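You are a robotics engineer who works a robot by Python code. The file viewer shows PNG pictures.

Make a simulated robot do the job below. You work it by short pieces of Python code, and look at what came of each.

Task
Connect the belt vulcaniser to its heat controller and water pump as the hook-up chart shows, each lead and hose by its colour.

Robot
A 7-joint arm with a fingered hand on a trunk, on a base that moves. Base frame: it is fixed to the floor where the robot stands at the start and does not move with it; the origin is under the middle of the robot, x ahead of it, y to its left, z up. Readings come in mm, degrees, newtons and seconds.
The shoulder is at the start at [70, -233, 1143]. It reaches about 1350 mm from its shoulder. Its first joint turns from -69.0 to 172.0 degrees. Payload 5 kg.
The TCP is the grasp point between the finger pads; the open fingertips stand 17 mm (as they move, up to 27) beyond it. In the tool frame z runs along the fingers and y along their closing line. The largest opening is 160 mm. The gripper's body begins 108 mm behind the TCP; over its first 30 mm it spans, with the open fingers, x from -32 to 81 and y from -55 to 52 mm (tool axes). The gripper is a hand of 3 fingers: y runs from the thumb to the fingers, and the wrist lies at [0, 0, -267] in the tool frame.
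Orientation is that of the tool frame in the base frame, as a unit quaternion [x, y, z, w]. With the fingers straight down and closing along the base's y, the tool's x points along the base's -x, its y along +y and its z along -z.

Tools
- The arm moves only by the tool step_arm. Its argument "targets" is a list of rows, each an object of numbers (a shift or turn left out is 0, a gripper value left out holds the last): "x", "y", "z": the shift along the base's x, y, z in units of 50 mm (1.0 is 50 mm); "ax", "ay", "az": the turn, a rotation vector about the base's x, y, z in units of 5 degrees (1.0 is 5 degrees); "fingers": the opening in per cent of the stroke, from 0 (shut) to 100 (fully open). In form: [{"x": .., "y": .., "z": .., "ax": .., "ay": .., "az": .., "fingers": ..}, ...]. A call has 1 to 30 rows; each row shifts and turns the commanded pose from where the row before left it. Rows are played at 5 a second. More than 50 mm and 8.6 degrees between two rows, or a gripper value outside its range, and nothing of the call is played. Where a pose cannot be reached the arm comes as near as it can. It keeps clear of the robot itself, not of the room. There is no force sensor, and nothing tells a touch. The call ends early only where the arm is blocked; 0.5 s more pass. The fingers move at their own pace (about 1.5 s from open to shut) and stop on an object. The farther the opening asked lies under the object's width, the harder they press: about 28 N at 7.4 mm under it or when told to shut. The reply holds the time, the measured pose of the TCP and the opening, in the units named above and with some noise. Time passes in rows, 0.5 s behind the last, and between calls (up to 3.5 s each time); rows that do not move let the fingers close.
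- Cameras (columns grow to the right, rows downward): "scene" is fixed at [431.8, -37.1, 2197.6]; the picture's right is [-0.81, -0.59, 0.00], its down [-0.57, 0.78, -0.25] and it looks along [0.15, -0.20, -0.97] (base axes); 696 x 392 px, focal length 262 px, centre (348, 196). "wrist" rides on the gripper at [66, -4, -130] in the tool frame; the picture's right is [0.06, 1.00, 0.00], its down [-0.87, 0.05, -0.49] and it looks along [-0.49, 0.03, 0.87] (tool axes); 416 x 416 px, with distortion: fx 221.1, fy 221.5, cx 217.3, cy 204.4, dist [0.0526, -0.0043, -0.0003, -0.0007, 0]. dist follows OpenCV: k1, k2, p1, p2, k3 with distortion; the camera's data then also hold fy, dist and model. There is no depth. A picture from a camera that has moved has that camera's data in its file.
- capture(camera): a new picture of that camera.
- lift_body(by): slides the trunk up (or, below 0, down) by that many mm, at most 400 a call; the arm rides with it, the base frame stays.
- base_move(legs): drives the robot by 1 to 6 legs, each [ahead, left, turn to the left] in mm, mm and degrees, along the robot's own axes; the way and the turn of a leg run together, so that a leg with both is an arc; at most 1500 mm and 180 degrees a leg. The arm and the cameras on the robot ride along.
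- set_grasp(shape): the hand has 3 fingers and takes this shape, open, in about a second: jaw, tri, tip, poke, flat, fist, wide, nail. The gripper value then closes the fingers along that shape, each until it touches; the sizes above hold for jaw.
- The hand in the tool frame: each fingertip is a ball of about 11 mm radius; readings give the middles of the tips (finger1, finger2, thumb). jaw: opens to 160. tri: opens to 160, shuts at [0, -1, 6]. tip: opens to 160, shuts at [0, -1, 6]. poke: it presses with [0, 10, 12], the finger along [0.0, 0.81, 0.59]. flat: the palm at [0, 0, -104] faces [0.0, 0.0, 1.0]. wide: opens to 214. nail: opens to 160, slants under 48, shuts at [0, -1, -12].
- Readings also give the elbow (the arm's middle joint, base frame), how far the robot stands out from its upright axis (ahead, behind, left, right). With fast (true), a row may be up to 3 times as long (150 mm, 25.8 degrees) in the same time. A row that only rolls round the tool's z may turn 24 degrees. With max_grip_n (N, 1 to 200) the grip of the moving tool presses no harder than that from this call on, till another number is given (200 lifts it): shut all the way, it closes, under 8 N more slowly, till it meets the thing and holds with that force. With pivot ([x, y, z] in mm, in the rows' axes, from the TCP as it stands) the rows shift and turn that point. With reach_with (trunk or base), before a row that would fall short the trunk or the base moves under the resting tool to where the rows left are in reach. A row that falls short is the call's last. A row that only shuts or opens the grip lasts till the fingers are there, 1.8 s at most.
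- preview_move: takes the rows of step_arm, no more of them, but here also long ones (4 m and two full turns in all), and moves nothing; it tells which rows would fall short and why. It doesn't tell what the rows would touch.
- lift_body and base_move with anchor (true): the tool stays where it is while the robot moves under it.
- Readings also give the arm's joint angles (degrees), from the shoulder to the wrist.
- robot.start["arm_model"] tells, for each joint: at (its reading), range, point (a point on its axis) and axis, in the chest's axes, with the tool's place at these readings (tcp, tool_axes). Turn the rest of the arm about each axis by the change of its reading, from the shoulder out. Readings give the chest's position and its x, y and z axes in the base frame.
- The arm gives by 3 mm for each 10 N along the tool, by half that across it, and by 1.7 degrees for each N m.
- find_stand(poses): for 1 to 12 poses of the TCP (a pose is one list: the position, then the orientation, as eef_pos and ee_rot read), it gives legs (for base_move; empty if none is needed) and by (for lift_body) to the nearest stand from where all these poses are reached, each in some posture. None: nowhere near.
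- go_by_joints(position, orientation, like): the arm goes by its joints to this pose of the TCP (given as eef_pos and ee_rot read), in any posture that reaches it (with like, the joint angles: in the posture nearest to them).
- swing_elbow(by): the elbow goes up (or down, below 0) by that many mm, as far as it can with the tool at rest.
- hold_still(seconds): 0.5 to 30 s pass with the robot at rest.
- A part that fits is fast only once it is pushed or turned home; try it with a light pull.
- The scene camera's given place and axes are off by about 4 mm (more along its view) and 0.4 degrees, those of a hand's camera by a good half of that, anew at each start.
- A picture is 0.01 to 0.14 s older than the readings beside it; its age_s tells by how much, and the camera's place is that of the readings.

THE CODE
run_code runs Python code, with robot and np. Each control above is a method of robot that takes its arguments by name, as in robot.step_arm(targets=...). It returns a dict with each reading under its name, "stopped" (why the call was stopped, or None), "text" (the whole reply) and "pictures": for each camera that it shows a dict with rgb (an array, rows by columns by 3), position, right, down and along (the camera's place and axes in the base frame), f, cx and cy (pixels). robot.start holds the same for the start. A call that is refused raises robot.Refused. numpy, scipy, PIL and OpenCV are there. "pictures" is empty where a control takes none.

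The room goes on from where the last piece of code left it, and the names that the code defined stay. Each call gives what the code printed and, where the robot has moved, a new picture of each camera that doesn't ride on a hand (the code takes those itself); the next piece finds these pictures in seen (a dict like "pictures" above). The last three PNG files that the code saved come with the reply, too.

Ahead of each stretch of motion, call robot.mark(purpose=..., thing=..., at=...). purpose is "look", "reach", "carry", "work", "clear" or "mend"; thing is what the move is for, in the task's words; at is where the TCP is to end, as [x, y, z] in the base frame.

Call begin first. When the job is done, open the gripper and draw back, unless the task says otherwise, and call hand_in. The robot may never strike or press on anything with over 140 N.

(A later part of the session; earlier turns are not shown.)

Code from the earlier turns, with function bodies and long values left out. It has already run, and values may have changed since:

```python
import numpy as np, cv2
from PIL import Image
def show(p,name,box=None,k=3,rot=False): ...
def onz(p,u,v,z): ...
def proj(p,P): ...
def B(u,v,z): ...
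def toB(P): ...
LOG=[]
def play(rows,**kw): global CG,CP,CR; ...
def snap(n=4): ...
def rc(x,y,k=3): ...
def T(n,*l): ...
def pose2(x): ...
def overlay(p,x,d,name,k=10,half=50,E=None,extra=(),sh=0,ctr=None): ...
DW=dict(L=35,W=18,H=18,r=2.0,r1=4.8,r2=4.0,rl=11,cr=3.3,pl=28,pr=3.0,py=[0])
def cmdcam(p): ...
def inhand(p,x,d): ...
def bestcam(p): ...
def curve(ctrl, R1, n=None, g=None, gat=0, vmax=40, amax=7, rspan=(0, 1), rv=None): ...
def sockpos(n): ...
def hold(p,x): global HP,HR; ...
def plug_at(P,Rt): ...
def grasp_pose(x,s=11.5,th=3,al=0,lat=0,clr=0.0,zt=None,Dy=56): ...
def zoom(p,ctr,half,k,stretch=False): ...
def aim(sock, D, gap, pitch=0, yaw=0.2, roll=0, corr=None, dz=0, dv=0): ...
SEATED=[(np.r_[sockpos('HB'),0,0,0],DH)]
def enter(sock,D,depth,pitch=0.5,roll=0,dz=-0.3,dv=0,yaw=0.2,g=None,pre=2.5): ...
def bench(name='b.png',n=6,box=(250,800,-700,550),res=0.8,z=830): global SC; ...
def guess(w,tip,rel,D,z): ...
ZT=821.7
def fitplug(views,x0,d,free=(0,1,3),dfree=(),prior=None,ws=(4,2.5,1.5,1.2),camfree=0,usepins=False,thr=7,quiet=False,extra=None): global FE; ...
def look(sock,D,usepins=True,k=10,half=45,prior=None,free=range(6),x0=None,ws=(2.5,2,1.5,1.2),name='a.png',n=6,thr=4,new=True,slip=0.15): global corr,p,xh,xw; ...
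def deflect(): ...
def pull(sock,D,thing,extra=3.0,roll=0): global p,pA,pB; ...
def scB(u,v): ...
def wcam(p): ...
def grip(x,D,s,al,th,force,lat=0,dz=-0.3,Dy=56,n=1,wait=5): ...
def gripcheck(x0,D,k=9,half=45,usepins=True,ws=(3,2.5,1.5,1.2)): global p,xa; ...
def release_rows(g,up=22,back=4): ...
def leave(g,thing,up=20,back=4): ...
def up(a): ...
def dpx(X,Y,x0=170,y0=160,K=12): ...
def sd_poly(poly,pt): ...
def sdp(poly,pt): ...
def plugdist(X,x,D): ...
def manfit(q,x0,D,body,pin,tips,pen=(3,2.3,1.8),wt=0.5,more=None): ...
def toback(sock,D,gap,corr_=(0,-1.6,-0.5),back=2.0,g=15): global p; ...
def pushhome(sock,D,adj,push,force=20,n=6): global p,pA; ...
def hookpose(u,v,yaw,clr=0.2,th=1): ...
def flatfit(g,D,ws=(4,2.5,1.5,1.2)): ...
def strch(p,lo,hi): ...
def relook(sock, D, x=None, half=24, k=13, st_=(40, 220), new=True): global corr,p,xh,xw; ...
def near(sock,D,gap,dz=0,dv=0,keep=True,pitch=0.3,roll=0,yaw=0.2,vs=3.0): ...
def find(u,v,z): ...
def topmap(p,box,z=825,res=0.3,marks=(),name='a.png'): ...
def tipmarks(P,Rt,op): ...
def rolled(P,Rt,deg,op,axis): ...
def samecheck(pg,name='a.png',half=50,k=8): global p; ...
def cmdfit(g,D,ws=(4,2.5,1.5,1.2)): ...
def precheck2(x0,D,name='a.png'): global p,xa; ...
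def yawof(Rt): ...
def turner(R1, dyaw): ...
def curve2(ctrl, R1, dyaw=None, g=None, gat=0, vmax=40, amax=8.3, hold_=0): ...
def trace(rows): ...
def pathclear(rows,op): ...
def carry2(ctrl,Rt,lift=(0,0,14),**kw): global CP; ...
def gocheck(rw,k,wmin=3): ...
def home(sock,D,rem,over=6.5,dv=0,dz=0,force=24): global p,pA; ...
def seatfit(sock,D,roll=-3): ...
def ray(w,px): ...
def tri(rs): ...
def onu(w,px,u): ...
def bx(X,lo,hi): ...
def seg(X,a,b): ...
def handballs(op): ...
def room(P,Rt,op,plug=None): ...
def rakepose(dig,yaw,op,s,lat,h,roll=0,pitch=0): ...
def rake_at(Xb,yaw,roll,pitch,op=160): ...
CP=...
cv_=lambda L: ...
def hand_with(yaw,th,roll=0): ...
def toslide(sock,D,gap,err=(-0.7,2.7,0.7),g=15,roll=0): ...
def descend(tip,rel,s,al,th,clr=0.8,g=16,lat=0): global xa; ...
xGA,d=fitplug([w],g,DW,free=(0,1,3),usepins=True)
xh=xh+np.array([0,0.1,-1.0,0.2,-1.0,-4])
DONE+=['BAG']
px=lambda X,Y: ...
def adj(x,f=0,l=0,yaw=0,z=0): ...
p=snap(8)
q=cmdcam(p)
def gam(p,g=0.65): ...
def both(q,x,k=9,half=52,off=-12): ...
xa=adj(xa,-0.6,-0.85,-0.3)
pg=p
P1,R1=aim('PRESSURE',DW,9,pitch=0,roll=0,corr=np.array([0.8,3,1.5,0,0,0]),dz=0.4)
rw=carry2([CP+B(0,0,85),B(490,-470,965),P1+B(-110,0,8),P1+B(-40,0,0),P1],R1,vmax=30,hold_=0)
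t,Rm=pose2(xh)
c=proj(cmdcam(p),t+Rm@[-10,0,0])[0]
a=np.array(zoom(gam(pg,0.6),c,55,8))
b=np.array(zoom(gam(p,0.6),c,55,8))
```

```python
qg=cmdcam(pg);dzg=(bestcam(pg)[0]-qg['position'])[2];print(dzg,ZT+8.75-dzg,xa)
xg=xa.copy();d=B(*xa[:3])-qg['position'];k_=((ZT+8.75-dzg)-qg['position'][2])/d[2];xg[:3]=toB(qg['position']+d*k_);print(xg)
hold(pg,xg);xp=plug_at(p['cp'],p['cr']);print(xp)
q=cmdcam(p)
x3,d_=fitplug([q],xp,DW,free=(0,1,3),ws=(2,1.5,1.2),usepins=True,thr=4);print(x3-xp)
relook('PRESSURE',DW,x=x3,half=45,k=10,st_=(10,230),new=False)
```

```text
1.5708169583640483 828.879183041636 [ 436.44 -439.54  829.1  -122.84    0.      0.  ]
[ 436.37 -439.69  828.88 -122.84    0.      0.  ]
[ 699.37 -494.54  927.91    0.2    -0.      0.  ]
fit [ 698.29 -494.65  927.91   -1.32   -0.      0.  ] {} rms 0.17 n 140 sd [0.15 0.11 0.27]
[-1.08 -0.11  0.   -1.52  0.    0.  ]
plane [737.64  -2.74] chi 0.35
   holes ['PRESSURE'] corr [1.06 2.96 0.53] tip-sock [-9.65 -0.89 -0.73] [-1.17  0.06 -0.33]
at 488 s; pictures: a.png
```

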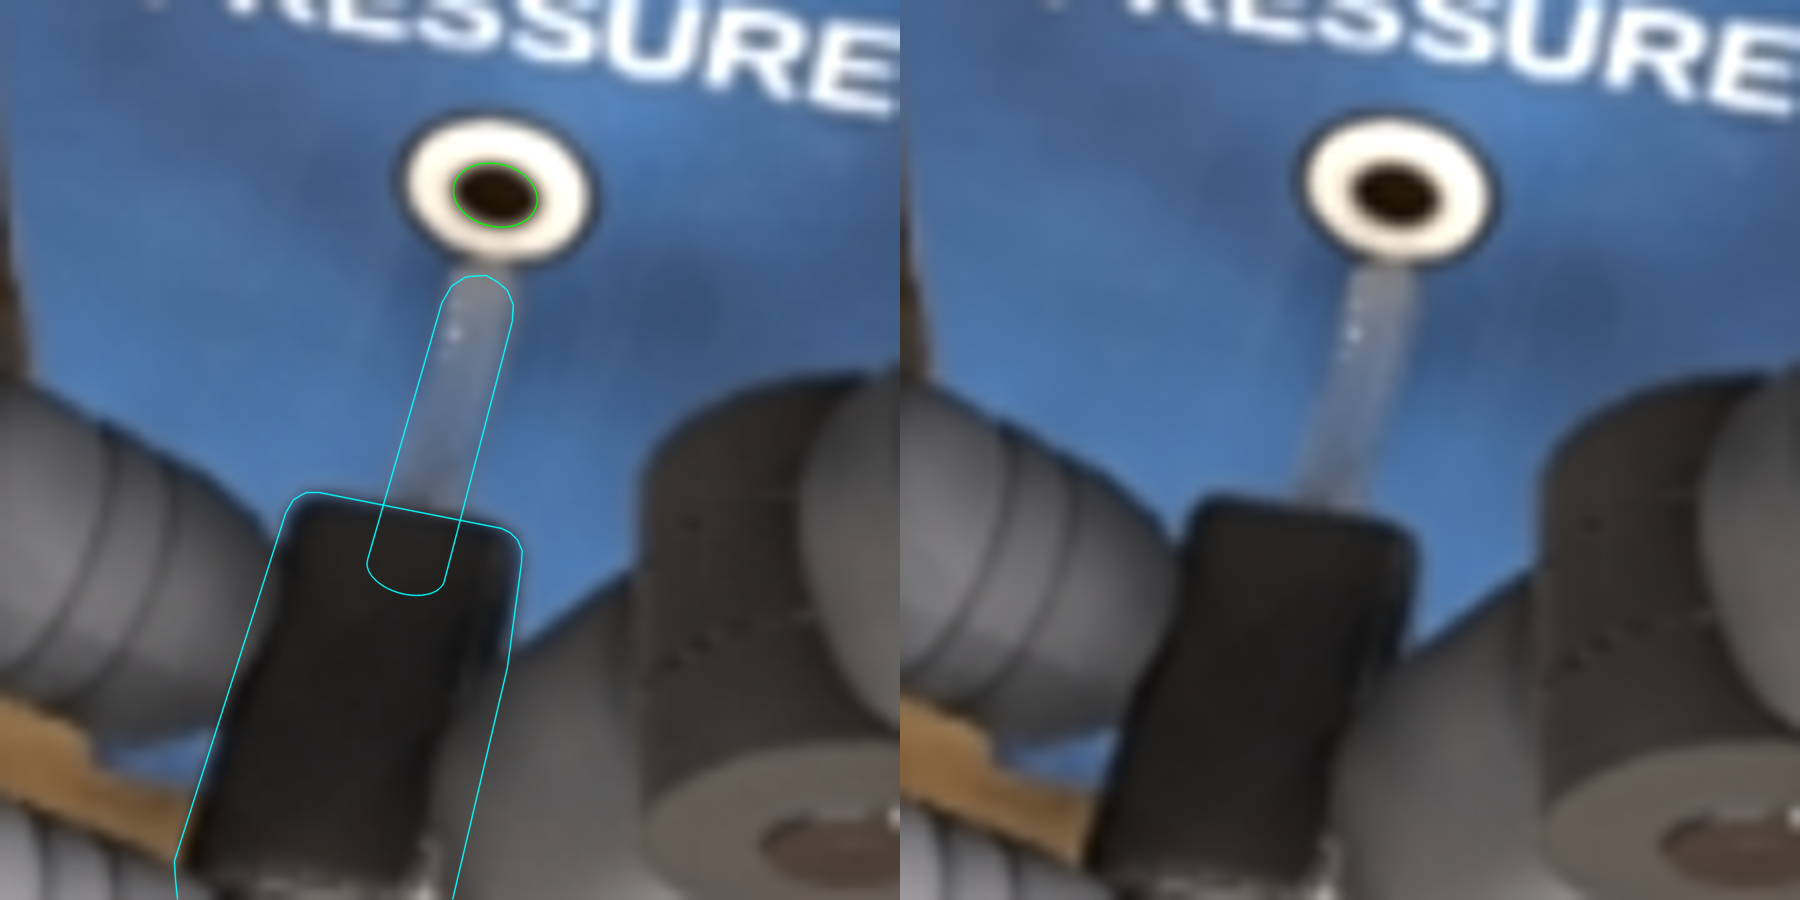

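```python
xh=np.array([698.94,-494.66,927.55,-1.7,2.2,-0.4])
robot.mark(purpose='work',thing='black hose plug into PRESSURE',at=(CP+B(39,1,0)).tolist())
enter('PRESSURE',DW,6,pitch=1.0,roll=0,dz=0.2,yaw=0,pre=2.5)
relook('PRESSURE',DW,half=30,k=14,st_=(10,230))
```

```text
t 489.7 stopped None B [ 691.73 -491.82  941.2 ] w 11.9 q [77.6, 70.2, -100.7, 72.5, -64.0, 1.6, 4.2] elbB [ 274. -536. 1470.]
   err B [1.06 3.63 3.04] rot [-0.32  0.27 -0.31] chest [-83.6, 180.2, 1524.8]
[[15.2, 15.5, 6.6], [-14.8, 15.6, 5.5], [-0.2, -17.9, 3.4]]
   cam in tool(meas) [  66.89   -4.73 -128.28]  (cmd) [  64.32   -0.37 -131.61]
   holes [] corr [1.2  3.08 2.  ] tip-sock [6.14 0.01 1.55] [-0.22  0.76 -0.32]
at 490 s; pictures: scene, a.png
```

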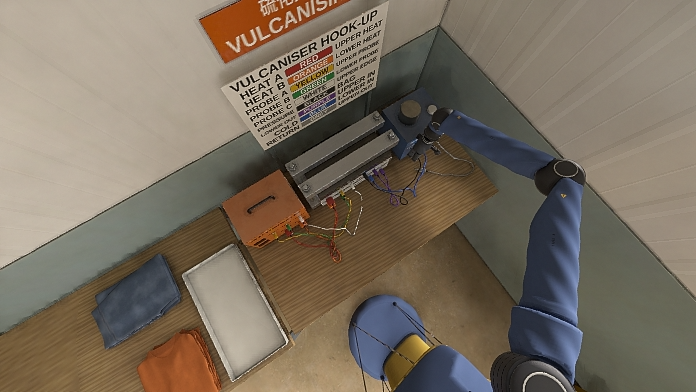

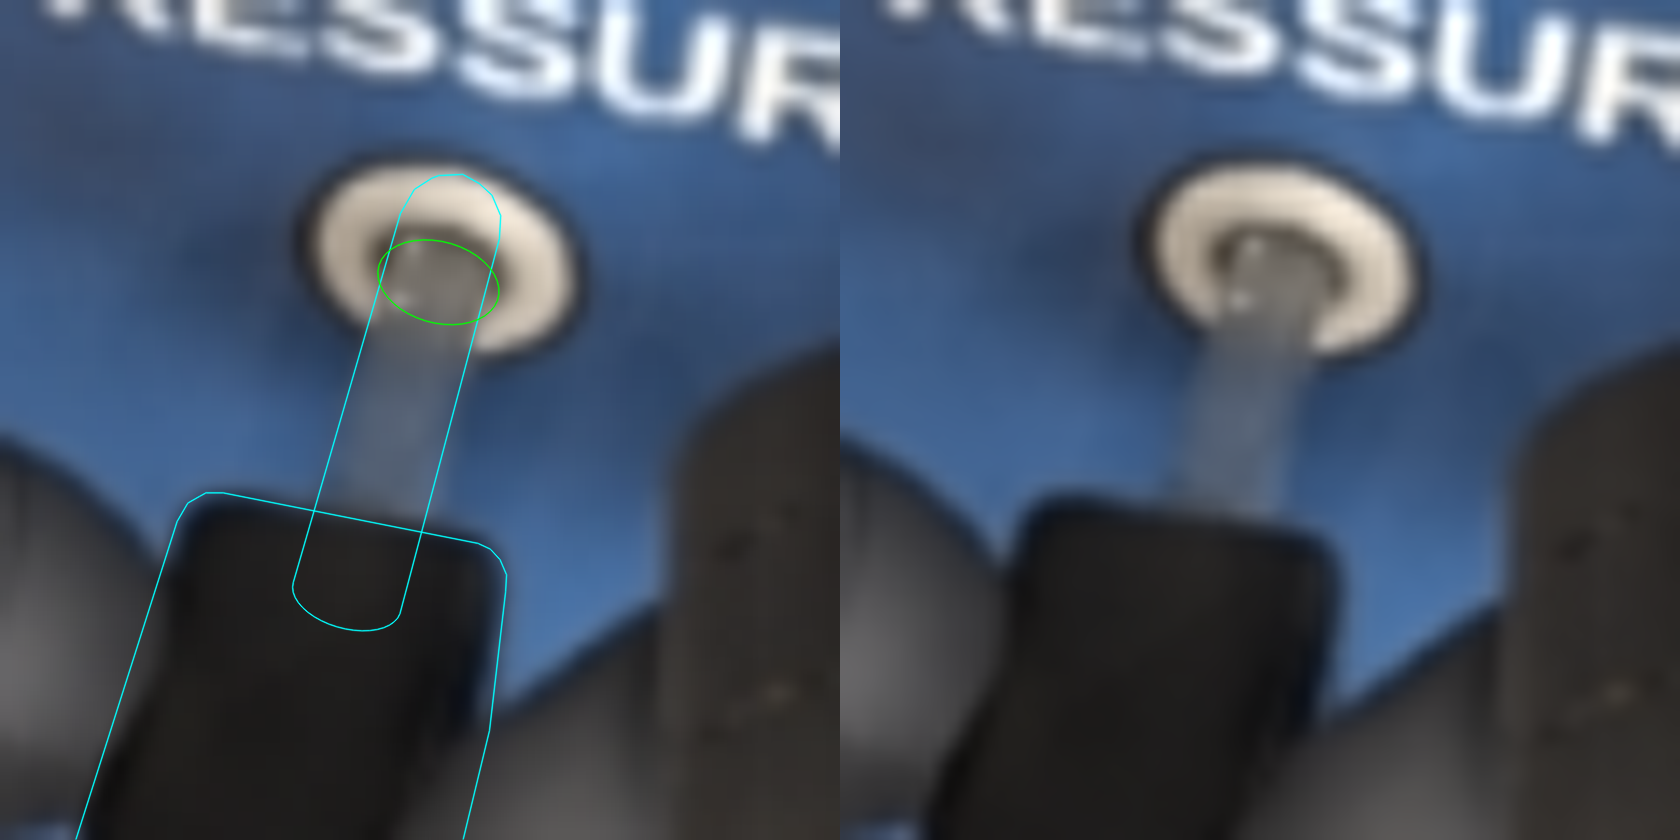

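```python
home('PRESSURE',DW,30-6.1,dv=0,dz=-0.8,over=7)
seatfit('PRESSURE',DW,roll=0)
```

```text
t 492.2 stopped None B [ 714.74 -493.24  939.2 ] w 11.9 q [77.5, 66.7, -100.6, 66.5, -65.1, 3.5, 1.9] elbB [ 300. -513. 1462.]
   err B [-6.84  2.21  1.84] rot [-0.23  0.77 -0.08] chest [-87.1, 182.8, 1525.1]
[[14.4, 17.2, 5.9], [-14.8, 17.4, 6.2], [0.1, -15.2, 3.8]]
   cam in tool(meas) [  65.96   -2.77 -130.15]  (cmd) [  70.36    0.9  -133.27]
   deflect -4.7796359169213956 []
fit [ 739.17 -490.33  929.02    0.51    4.16   -3.11] {} rms 0.31 n 91 sd [0.34 0.34 0.3  0.77 2.05 1.29]
   face-sock [ 0.18  1.08 -0.17] [ 0.51  4.16 -3.11] (0.8, 99)
at 492 s; pictures: scene, a.png
```

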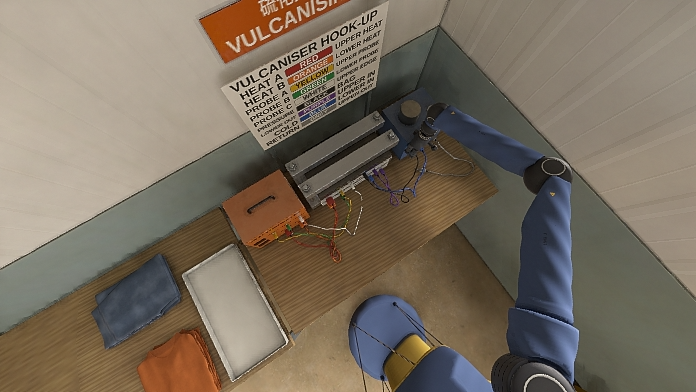

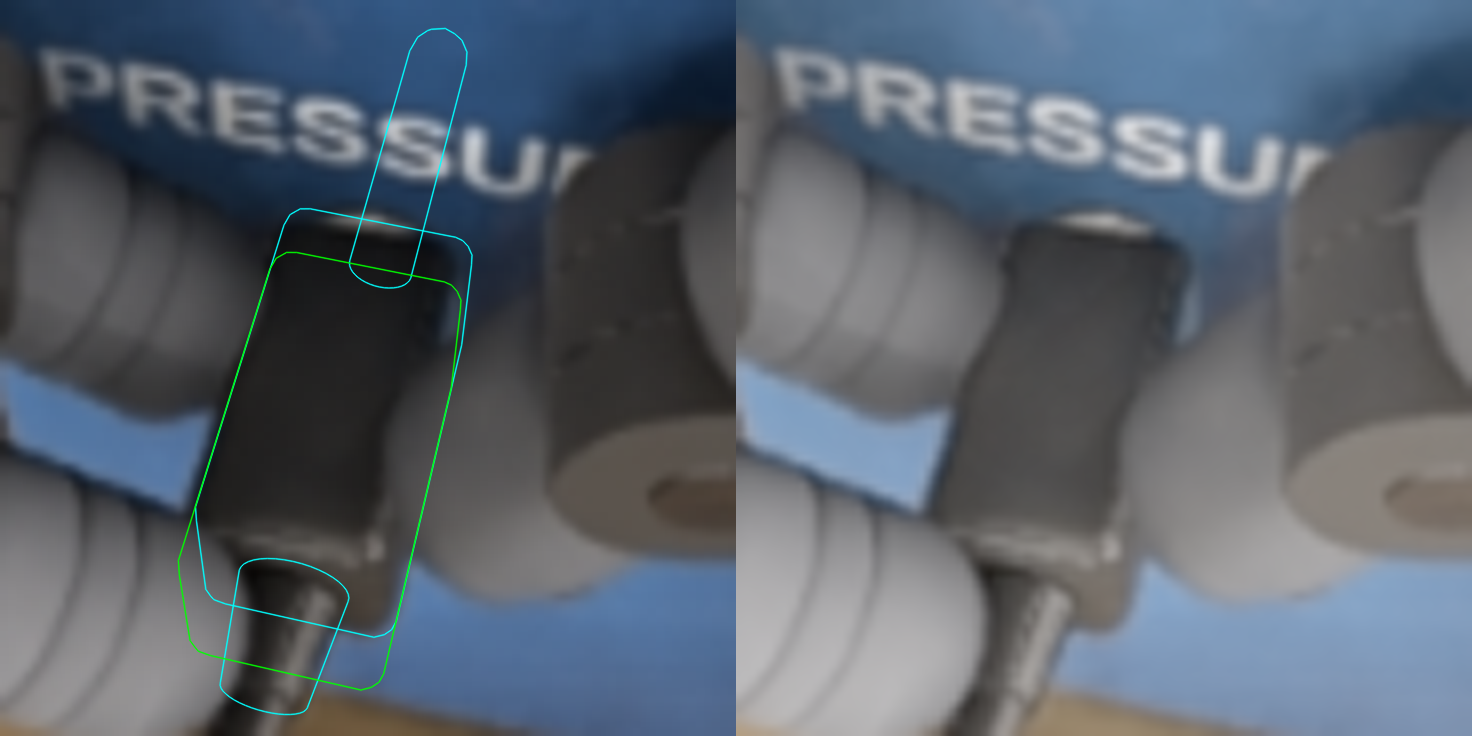

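```python
pull('PRESSURE',DW,'black hose plug in PRESSURE (light pull)',extra=6.5)
seatfit('PRESSURE',DW,roll=0)
```

```text
t 493.0 stopped None B [ 713.55 -492.09  939.  ] w 11.9 q [79.8, 67.7, -103.4, 68.7, -64.0, 3.6, 3.3] elbB [ 296. -519. 1469.]
   err B [3.26 3.36 1.64] rot [-0.4   0.13 -0.31] chest [-83.5, 179.3, 1520.6]
   cam in tool(meas) [  66.03   -5.09 -131.09]  (cmd) [  61.7    -1.14 -132.76]
   panel moved 0.64 plug moved 0.62 plug toward panel -0.02
   deflection now 4.0
fit [ 738.72 -490.84  929.05   -0.17    2.62   -3.23] {} rms 0.26 n 96 sd [0.36 0.31 0.29 0.7  1.82 1.25]
   face-sock [-0.27  0.57 -0.15] [-0.17  2.62 -3.23] (2.2, 99)
at 493 s; pictures: scene, a.png
```

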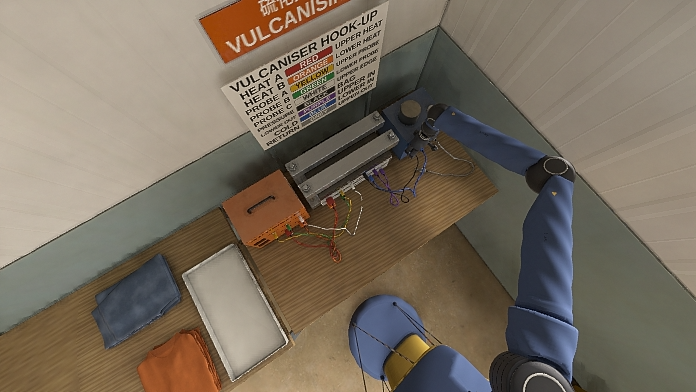

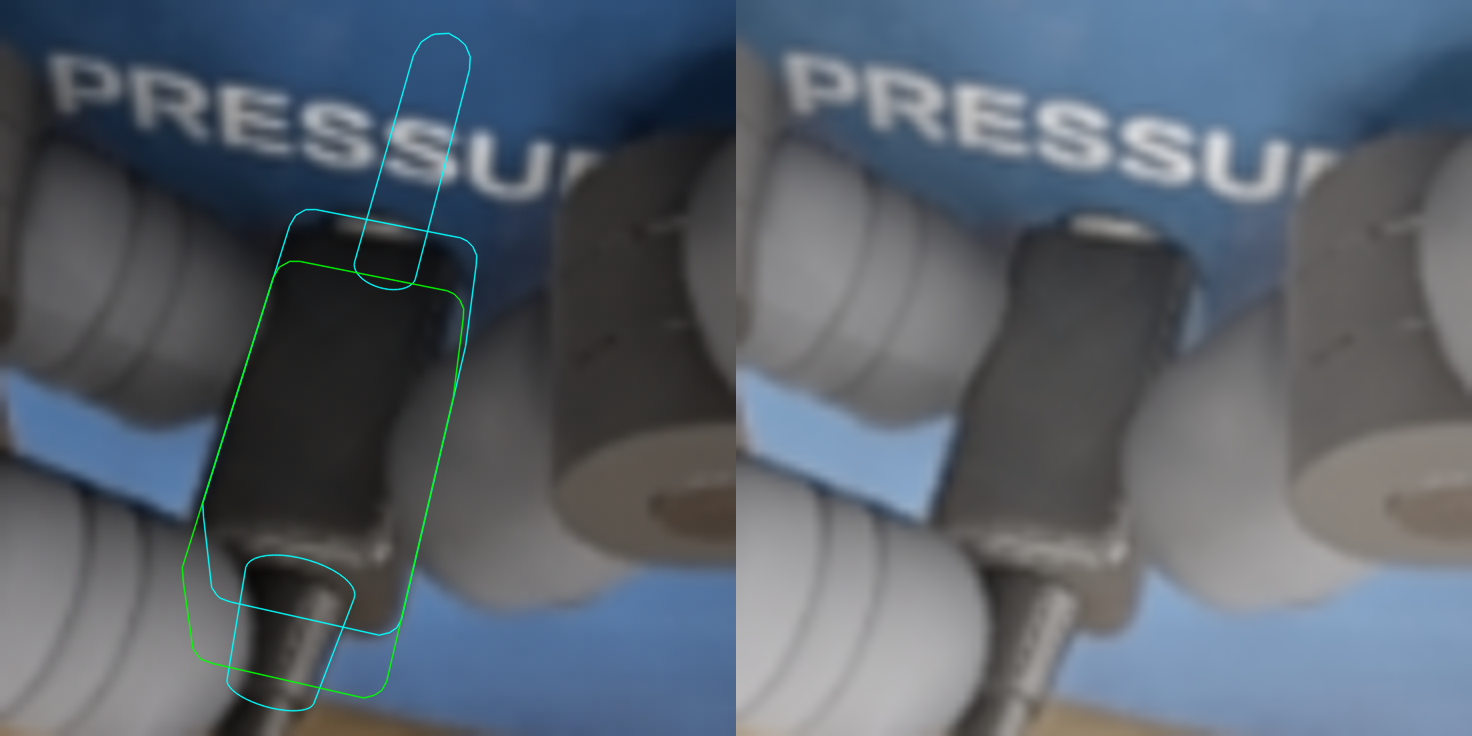

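```python
DONE+=['PRESSURE'];SEATED.append((np.r_[sockpos('PRESSURE'),0,0,0],DW))
leave(15,'black hose plug in PRESSURE',up=24,back=8)
p=snap(6);show(p,'w.png',k=3,rot=True);pv1=p
bench('b.png',6,(350,800,-950,-50),0.5)
```

```text
t 494.9 stopped None B [ 704.16 -492.44  962.2 ] w 24.4 q [81.2, 69.7, -102.5, 71.8, -66.0, 2.5, 3.9] elbB [ 281. -531. 1476.]
   err B [1.87 3.   0.84] rot [-0.26  0.05 -0.19] chest [-83.7, 179.3, 1520.6]
   cam in tool(meas) [  67.3    -4.86 -131.1 ]  (cmd) [  64.67   -1.43 -131.93]
at 495 s; pictures: scene, w.png, b.png
```

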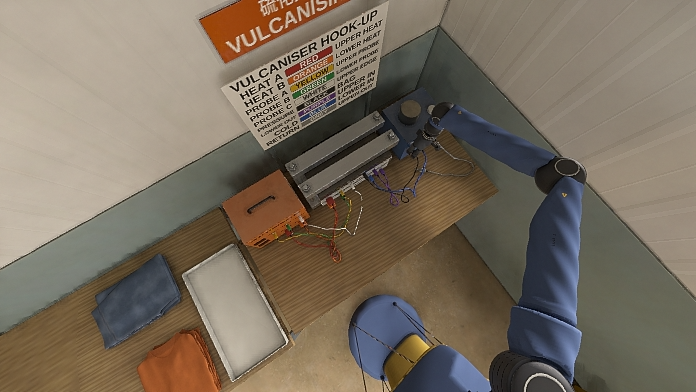

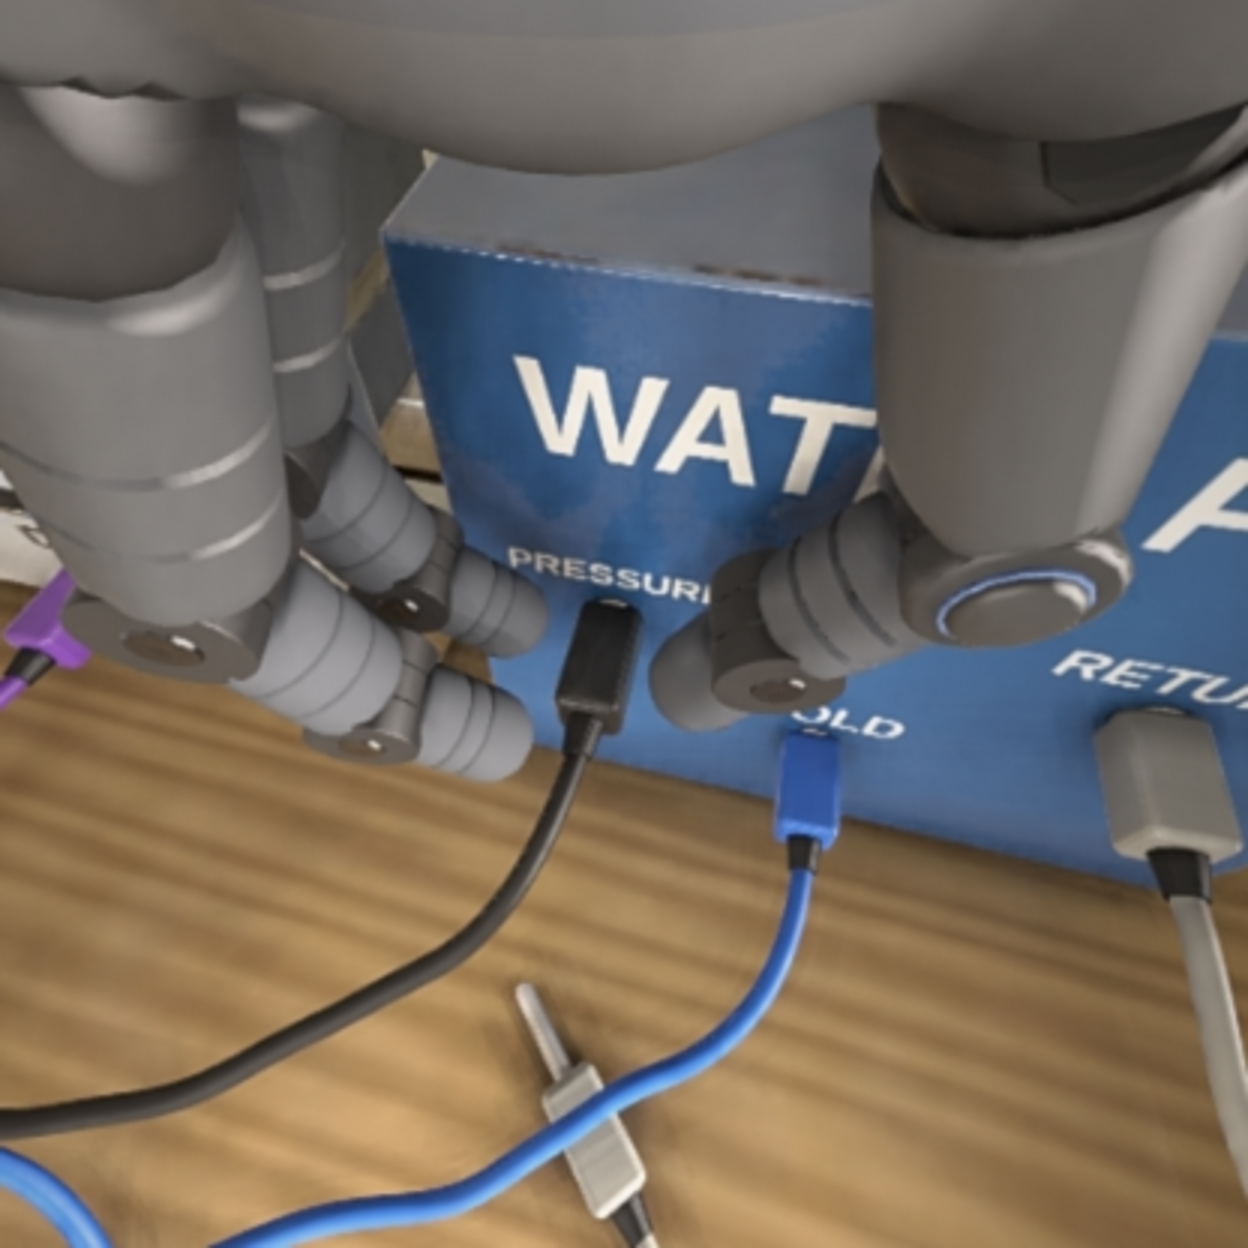

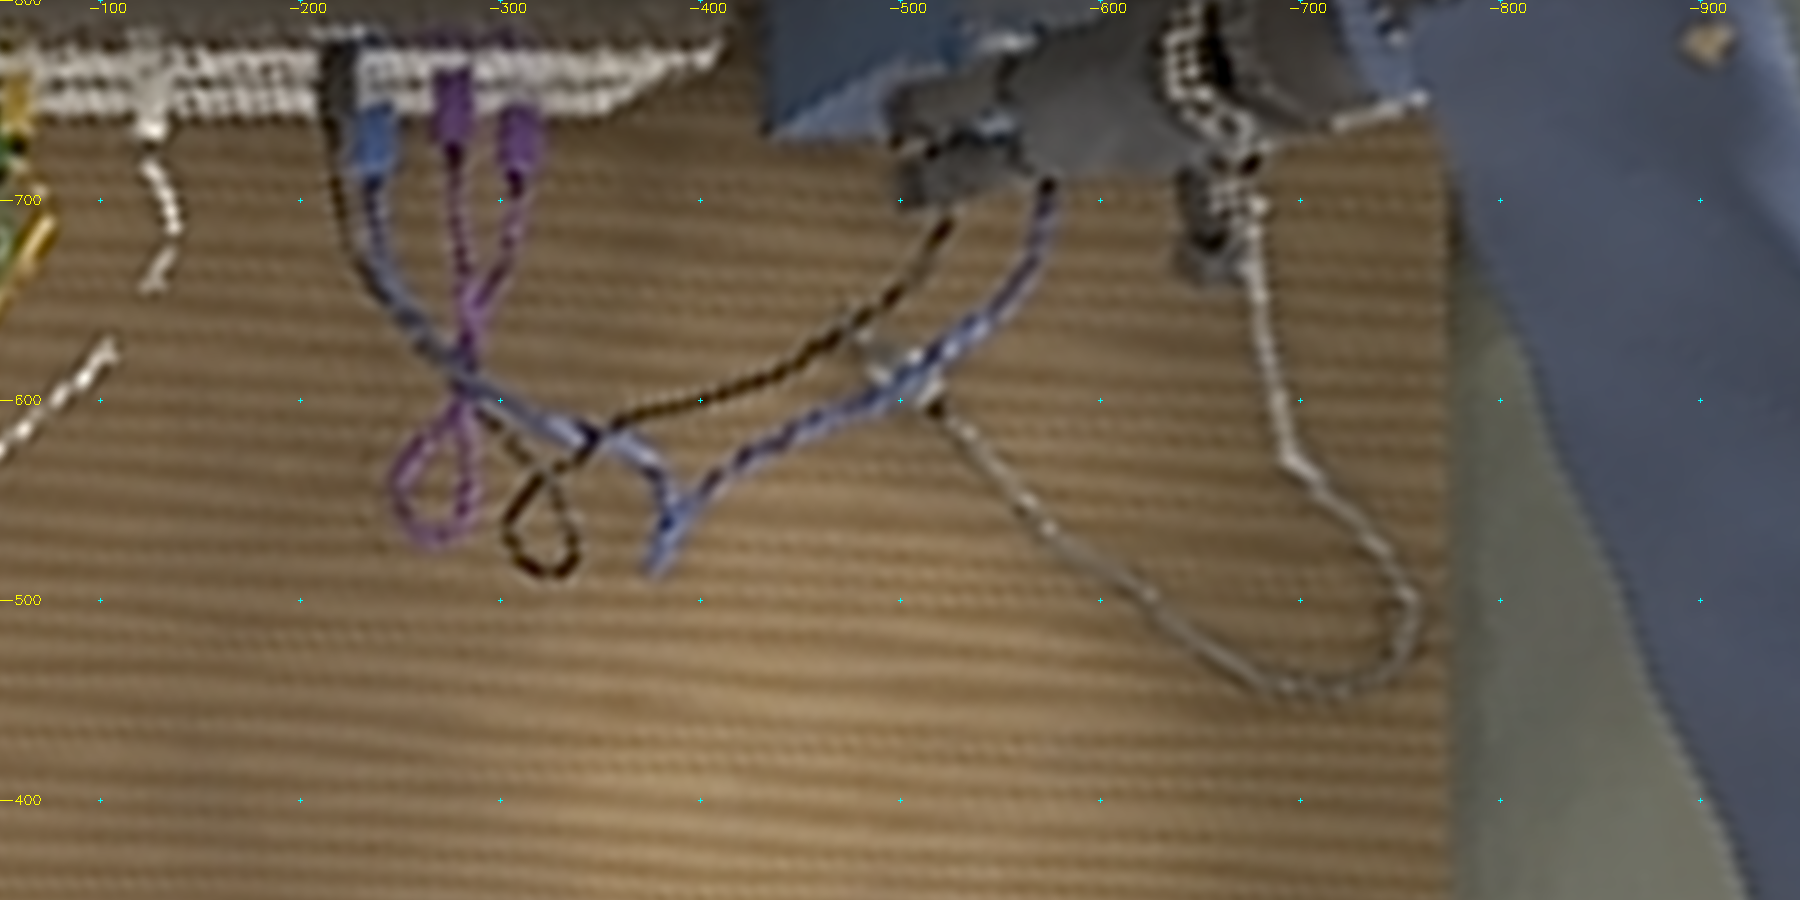

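```python
for i in range(len(LOG)-30,len(LOG)):
    q=LOG[i];print(i,toB(q['pos']).round(0),round(yawof(q['R'])),q['r'].get('time',None))
g_=guess(wcam(pv1),(524,985),(648,1236),DW,830.45);print(g_,xGA)
xG,d_=fitplug([wcam(pv1)],[g_[0],g_[1],830.45,g_[3],0,0],DW,free=(0,1,3),usepins=True);overlay(wcam(pv1),xG,DW,'a.png',8,55,FE[0][0])
```

```text
186 [ 619. -600.  870.] 31 None
187 [ 615. -600.  842.] 31 None
188 [ 617. -600.  840.] 31 None
189 [ 676. -633.  937.] 9 None
190 [ 691. -632.  938.] 9 None
191 [ 715. -632.  939.] 9 None
192 [ 713. -633.  939.] 9 None
193 [ 713. -632.  940.] 9 None
194 [ 497. -396.  894.] -97 None
195 [ 516. -347.  838.] -105 None
196 [ 460. -332.  842.] -105 None
197 [ 447. -369.  841.] -104 None
198 [ 447. -369.  840.] -108 None
199 [ 675. -184. 1005.] 8 None
200 [ 681. -188. 1005.] 10 None
201 [ 691. -187. 1004.] 10 None
202 [ 714. -187. 1006.] 10 None
203 [ 712. -187. 1007.] 9 None
204 [ 514. -358.  890.] -100 None
205 [ 474. -343.  840.] -101 None
206 [ 463. -381.  842.] -98 None
207 [ 451. -416.  867.] -114 None
208 [ 451. -416.  867.] -114 None
209 [ 450. -412.  842.] -114 None
210 [ 450. -416.  840.] -114 None
211 [ 676. -491.  938.] 9 None
212 [ 692. -492.  941.] 10 None
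213 [ 715. -493.  939.] 10 None
214 [ 714. -492.  939.] 10 None
215 [ 704. -492.  962.] 10 None
   len 73.3
[ 628.96 -504.19  830.45   46.1     0.      0.  ] [ 628.65 -505.01  830.6    45.38    0.      0.  ]
fit [ 628.62 -502.7   830.45   45.44    0.      0.  ] {} rms 0.25 n 240 sd [0.1  0.09 0.16]
at 495 s; pictures: a.png
```

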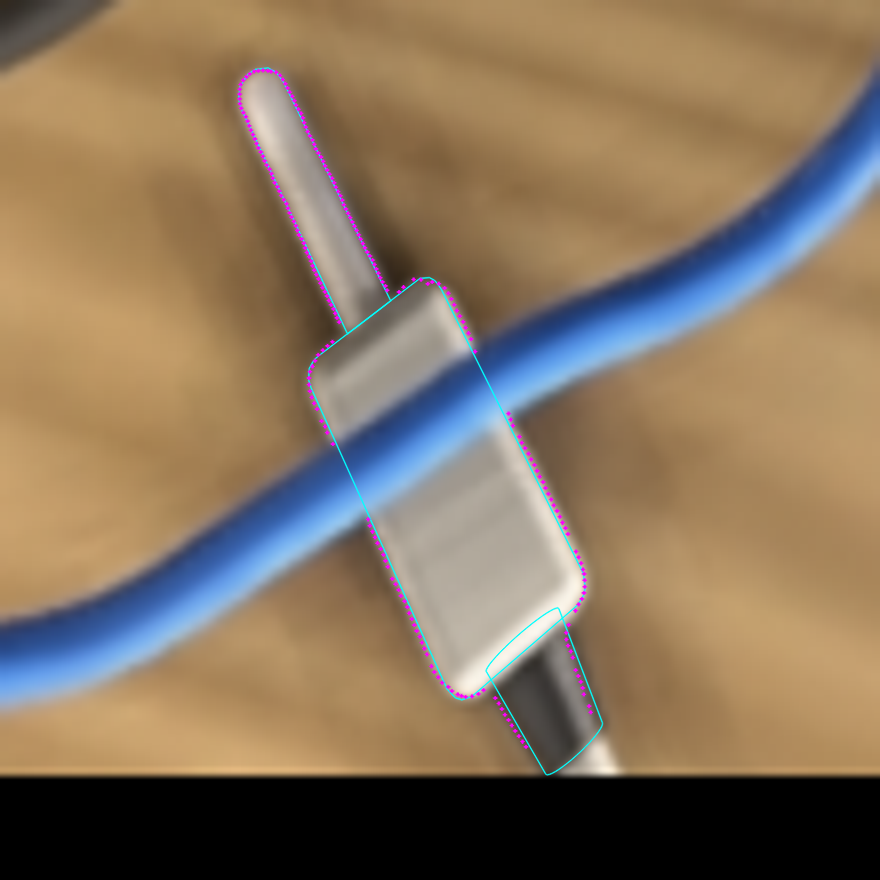

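```python
from scipy import ndimage as ndi
def bluemask(q):
    f=q['f32'];return (f[...,2]>f[...,0]+45)&(f[...,2]>f[...,1]+20)
def ridge(m): return ndi.distance_transform_edt(m)-ndi.distance_transform_edt(~m)
views=[215,211,193,189,186,207,194]
Ws=[wcam(LOG[i]) for i in views];Rs_=[ridge(bluemask(LOG[i])) for i in views]
pts=[(800,900),(778,975),(735,1035),(680,1072),(620,1093),(570,1132),(500,1178),(440,1203),(360,1215),(280,1235)]
BH=[]
for pt in pts:
    zs=np.arange(824,900,1.0);X=np.array([onz(Ws[0],*rc(*pt),z) for z in zs]);sc=[]
    for w,rg in zip(Ws[1:],Rs_[1:]):
        px=proj(w,X);ok=(px[:,0]>2)&(px[:,0]<413)&(px[:,1]>2)&(px[:,1]<413)
        s=ndi.map_coordinates(rg,[px[:,1],px[:,0]],order=1,mode='nearest');s[~ok]=np.nan;sc.append(np.clip(s,-3,4))
    sc=np.array(sc);tot=np.nansum(sc,0);k=np.argmax(tot);print(pt,toB(X[k]).round(1),sc[:,k].round(1));BH.append(toB(X[k]))
Image.fromarray(np.vstack([np.hstack([LOG[i]['rgb'][::-1,::-1] for i in views[:4]]),np.hstack([LOG[i]['rgb'][::-1,::-1] for i in views[4:]+[203]])])).save('a.png')
```

```text
(800, 900) [ 687.7 -561.4  877. ] [ 3.9  3.3 -3.   4.   nan -3. ]
(778, 975) [ 666.1 -556.5  877. ] [ 2.8  3.4  2.8  3.8  nan -3. ]
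(735, 1035) [ 649.1 -546.5  876. ] [ 3.1  3.3  3.1  4.   nan -3. ]
(680, 1072) [ 637.3 -533.1  878. ] [ 3.9  3.9  3.   3.3  nan -3. ]
(620, 1093) [ 629.3 -518.6  880. ] [ 2.3  3.6  3.  -3.   nan -3. ]
(570, 1132) [ 619.1 -508.2  883. ] [ 3.7  nan  2.9 -3.   nan -3. ]
(500, 1178) [ 606.  -493.4  873. ] [ 4. nan nan -3. nan -3.]
(440, 1203) [ 596.1 -478.8  859. ] [ 4. nan nan -3. nan -3.]
(360, 1215) [ 589.9 -460.1  861. ] [ 4. nan nan -3. nan -3.]
(280, 1235) [ 583.2 -443.4  865. ] [ 4. nan nan -3. nan -3.]
at 495 s; pictures: a.png
```

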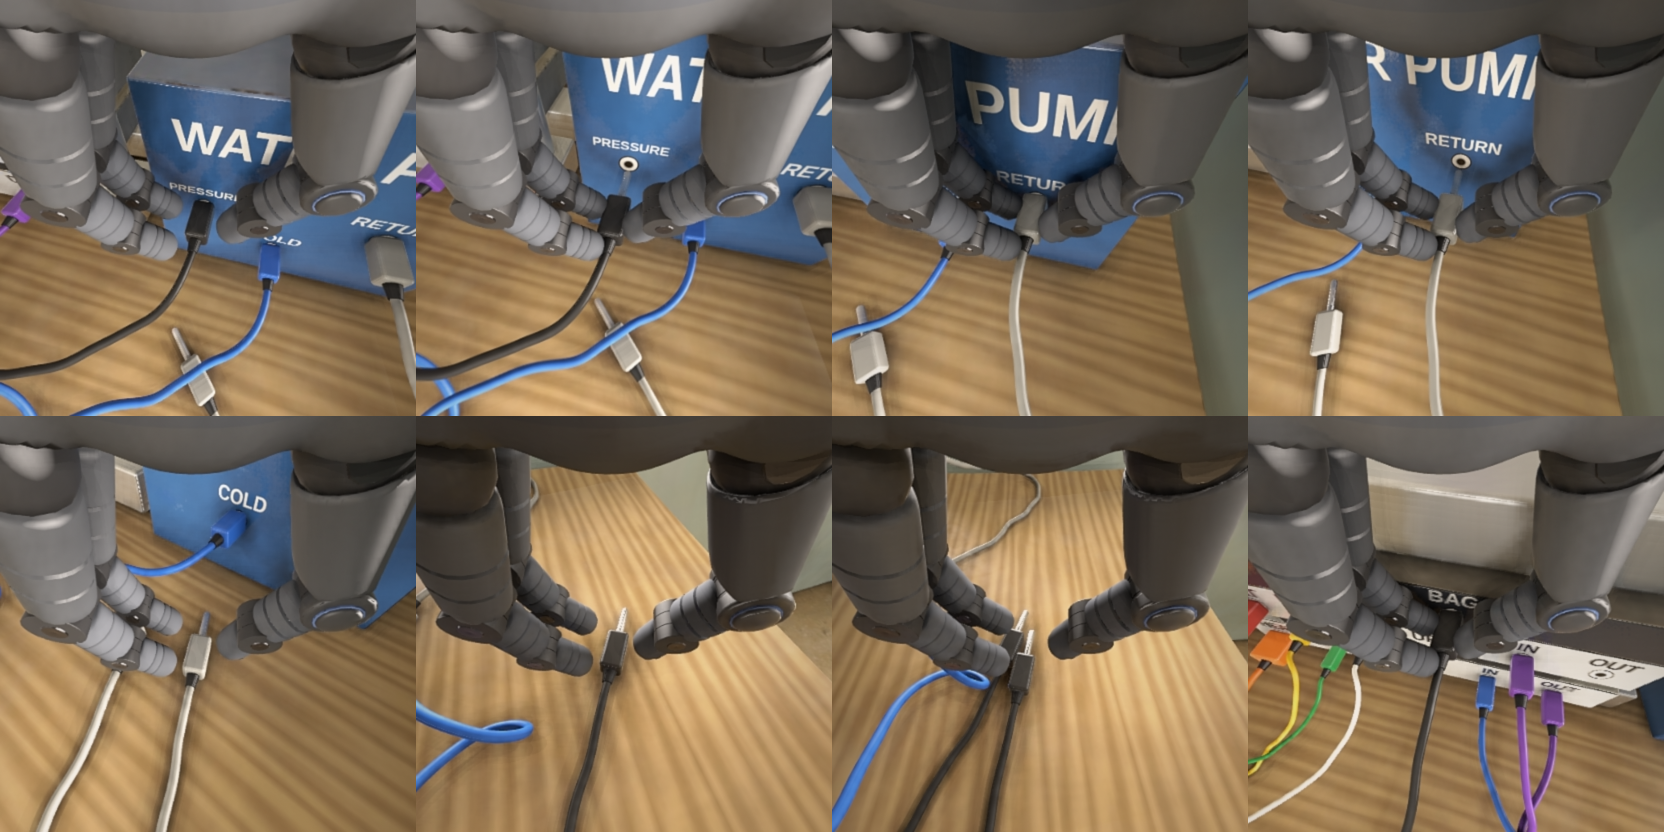

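```python
BHp=np.array([(695,-561.5,879),(666,-556.5,877),(649,-546.5,876),(637,-533,878),(629,-518.6,878),(618.5,-508,877),(606,-493.4,875),(597,-480,872),(590,-461,868),(583,-443,865),(560,-410,860)])
kp=[(575,765),(550,830),(510,900),(450,960),(330,1025),(200,1090),(100,1112),(10,1122)]
KH=np.array([toB(onz(Ws[0],*rc(*a),z)) for a in kp for z in np.linspace(870,932,12)])
print(np.array([toB(onz(Ws[0],*rc(*a),z)) for a,z in zip(kp,(929,926,921,915,906,897,892,888))]).round(0))
def hoseclr(P,Rt,op):
    Y,rs=handballs(op);X=toB(P+Y@Rt.T)
    b=min((seg(X,BHp[i],BHp[i+1])-3-rs).min() for i in range(len(BHp)-1))
    k=(np.linalg.norm(X[:,None]-KH[None],axis=2).min(1)-3-rs).min()
    return round(float(b),1),round(float(k),1)
xG=np.array([628.6,-503.2,830.45,45.4,0,0]);err=B(1.2,3.2,1.5)
Pg,Rg=grasp_pose(xG,s=11.7,al=8,th=4,Dy=38);fw=B(np.cos(np.radians(45.4)),np.sin(np.radians(45.4)),0)
for back,up in [(0,0),(10,5),(15,10),(20,15),(25,20),(30,25),(35,30)]: print(back,up,hoseclr(Pg-back*fw+[0,0,up],Rg,26))
Ppre=Pg-27*fw+[0,0,22]-err
rw=curve2([CP+B(-80,-15,12),Ppre-18*fw+[0,0,95],Ppre],Rg,g=16,vmax=34)
for a,b in trace(rw): print(toB(a).round(0),round(yawof(b)),hoseclr(a+err,b,26),room(a+err,b,26))
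print(robot.preview_move(targets=rw)['text'][:200])
```

```text
[[ 693. -491.  929.]
 [ 676. -489.  926.]
 [ 660. -484.  921.]
 [ 645. -473.  915.]
 [ 627. -449.  906.]
 [ 608. -422.  897.]
 [ 599. -400.  892.]
 [ 593. -379.  888.]]
0 0 (-12.7, 38.3)
10 5 (-2.5, 48.1)
15 10 (2.7, 53.1)
20 15 (7.7, 58.1)
25 20 (12.7, 63.1)
30 25 (18.3, 68.1)
35 30 (24.3, 73.1)
[ 687. -499.  963.] 14 (76.1, 15.2) {'platen': 89.0, 'beam': 68.8, 'rod': 91.2, 'pump': 27.6, 'seated': 15.7, 'hoseA': 162.4, 'bench': 125.0}
[ 664. -506.  965.] 20 (74.4, 14.4) {'platen': 111.7, 'beam': 98.5, 'rod': 120.4, 'pump': 43.8, 'seated': 27.5, 'hoseA': 171.1, 'bench': 126.3}
[ 638. -516.  962.] 27 (66.0, 13.8) {'platen': 143.1, 'beam': 133.3, 'rod': 154.8, 'pump': 63.5, 'seated': 45.9, 'hoseA': 183.7, 'bench': 123.7}
[ 612. -530.  951.] 33 (56.6, 26.7) {'platen': 177.2, 'beam': 166.2, 'rod': 187.9, 'pump': 82.2, 'seated': 69.2, 'hoseA': 197.3, 'bench': 112.3}
[ 596. -542.  927.] 40 (38.0, 47.5) {'platen': 203.4, 'beam': 185.8, 'rod': 209.2, 'pump': 93.7, 'seated': 78.2, 'hoseA': 205.1, 'bench': 88.8}
[ 590. -546.  900.] 47 (22.6, 59.0) {'platen': 214.7, 'beam': 191.7, 'rod': 215.0, 'pump': 94.4, 'seated': 67.6, 'hoseA': 204.1, 'bench': 61.0}
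[ 590. -545.  876.] 50 (17.8, 64.6) {'platen': 215.7, 'beam': 190.4, 'rod': 212.5, 'pump': 91.7, 'seated': 60.9, 'hoseA': 199.6, 'bench': 37.3}
[ 592. -544.  860.] 53 (14.9, 65.1) {'platen': 213.8, 'beam': 187.5, 'rod': 208.4, 'pump': 88.0, 'seated': 53.3, 'hoseA': 196.4, 'bench': 21.6}
every row is in reach
fingertips at the last pose, as now bent (base frame): [[339.0, -705.0, 854.0], [364.0, -689.0, 856.0], [376.0, -736.0, 857.0]]
at 495 s; pictures: scene
```

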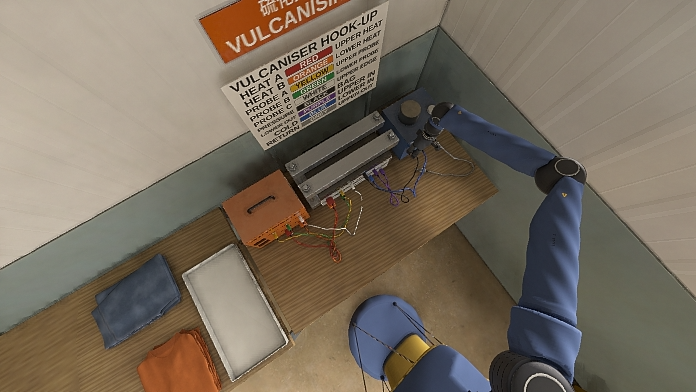

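```python
robot.mark(purpose='reach',thing='grey hose plug (free end)',at=Pg.tolist())
r=play(rw);p=snap(6);show(p,'w.png',k=3,rot=True)
xa=cmdfit(xG-np.r_[1.2,3.2,0,0,0,0],DW);inhand(p,xa,DW);overlay(cmdcam(p),xa,DW,'a.png',8,50,FE[0][0])
```

```text
t 496.9 stopped None B [ 592.39 -543.46  862.1 ] w 25.5 q [74.0, 76.9, -108.8, 77.5, -52.1, 4.7, -39.9] elbB [ 213. -572. 1465.]
   err B [0.41 0.36 1.89] rot [-0.54 -0.04 -0.2 ] chest [-83.9, 180.8, 1522.6]
   cam in tool(meas) [  66.47   -3.01 -130.24]  (cmd) [  64.88   -2.11 -132.58]
fit [ 628.99 -504.37  828.16   45.41    0.      0.  ] {} rms 0.22 n 210 sd [0.12 0.12 0.21]
   tips in plug frame [[-71.0, 18.7, 25.1], [-42.2, 23.4, 27.2], [-49.7, -25.7, 26.6]]
at 497 s; pictures: scene, w.png, a.png
```

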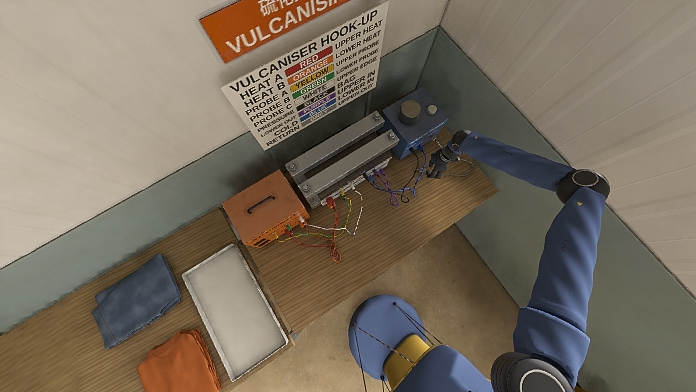

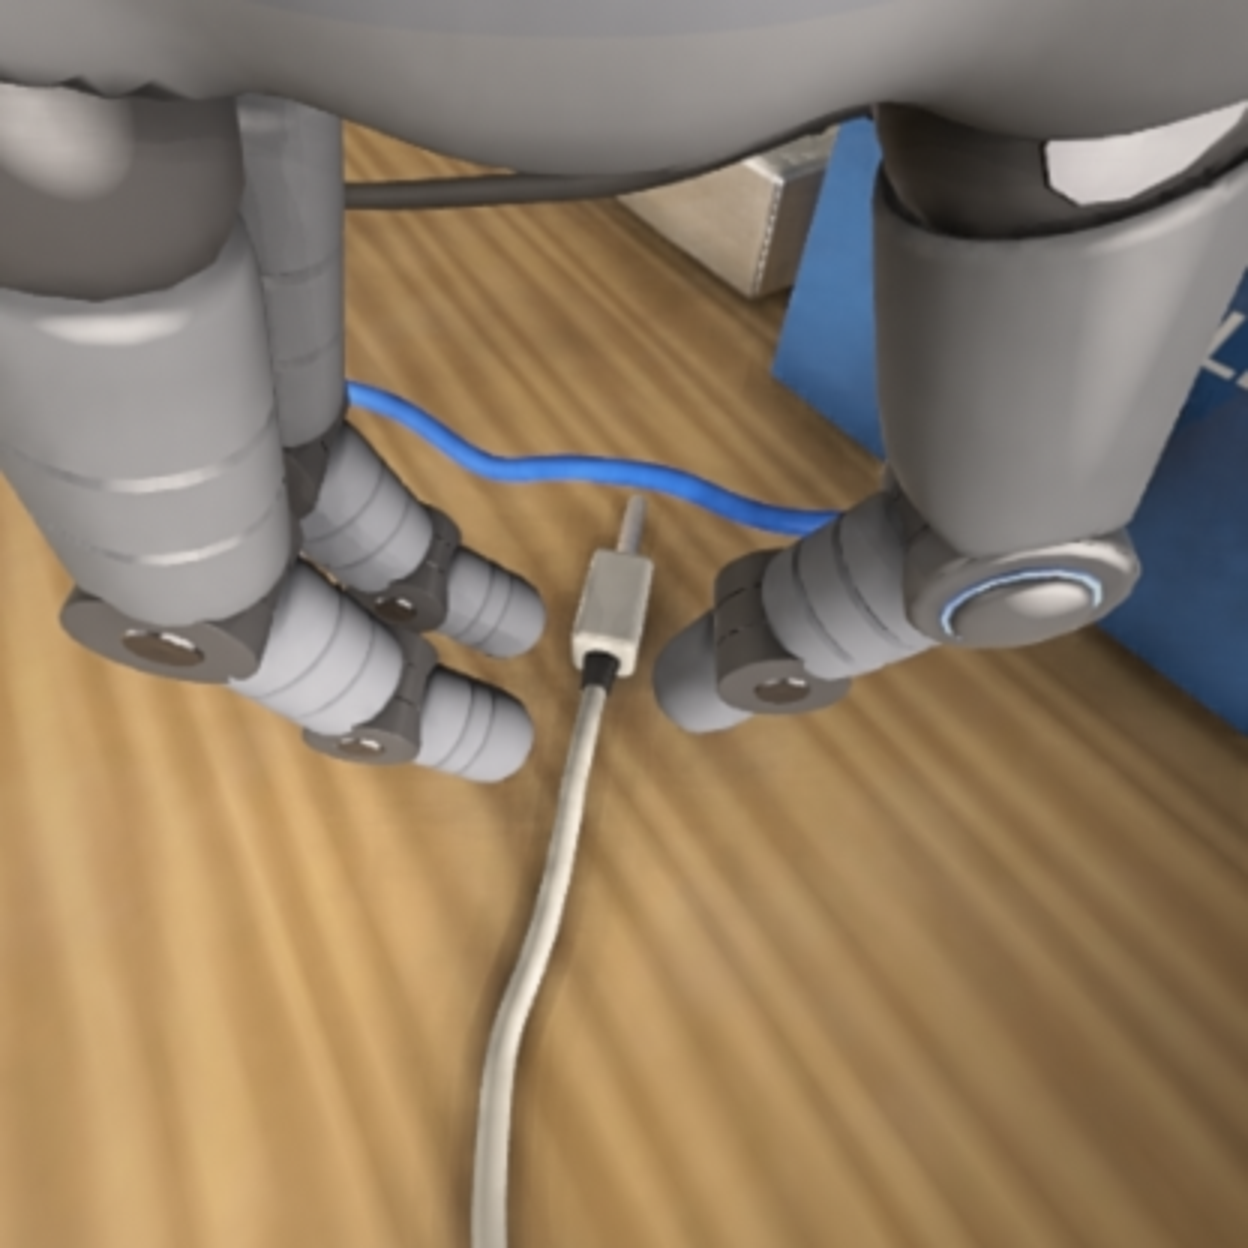

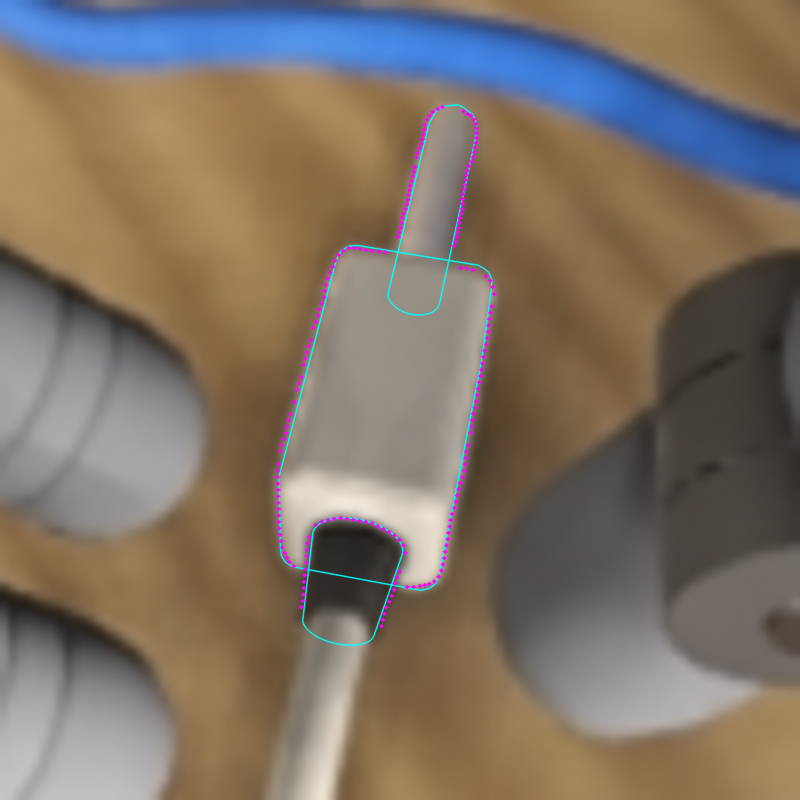

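```python
Pg,Rg=grasp_pose(xa,s=11.7,al=8,th=4,clr=0.6,Dy=38)
play(curve([Pg-17*fw+[0,0,3],Pg],Rg,g=16,vmax=11));precheck2(xa,DW);print(xa);show(p,'w.png',k=3,rot=True)
```

```text
t 498.3 stopped None B [ 613.39 -519.33  841.3 ] w 25.5 q [72.3, 73.5, -108.3, 75.2, -50.8, 4.7, -38.3] elbB [ 240. -557. 1452.]
   err B [0.86 3.23 0.99] rot [-0.49 -0.29 -0.33] chest [-83.9, 181.2, 1522.6]
   cam in tool(meas) [  65.39   -3.73 -129.6 ]  (cmd) [  61.73   -0.92 -130.67]
fit [ 626.52 -507.01  829.57   45.75    0.      0.  ] {} rms 0.17 n 269 sd [0.08 0.08 0.15]
   tips in plug frame [[-37.7, 19.2, 3.7], [-8.9, 23.8, 5.8], [-17.3, -25.3, 5.5]]
[ 626.52 -507.01  829.57   45.75    0.      0.  ]
at 499 s; pictures: scene, a.png, w.png
```

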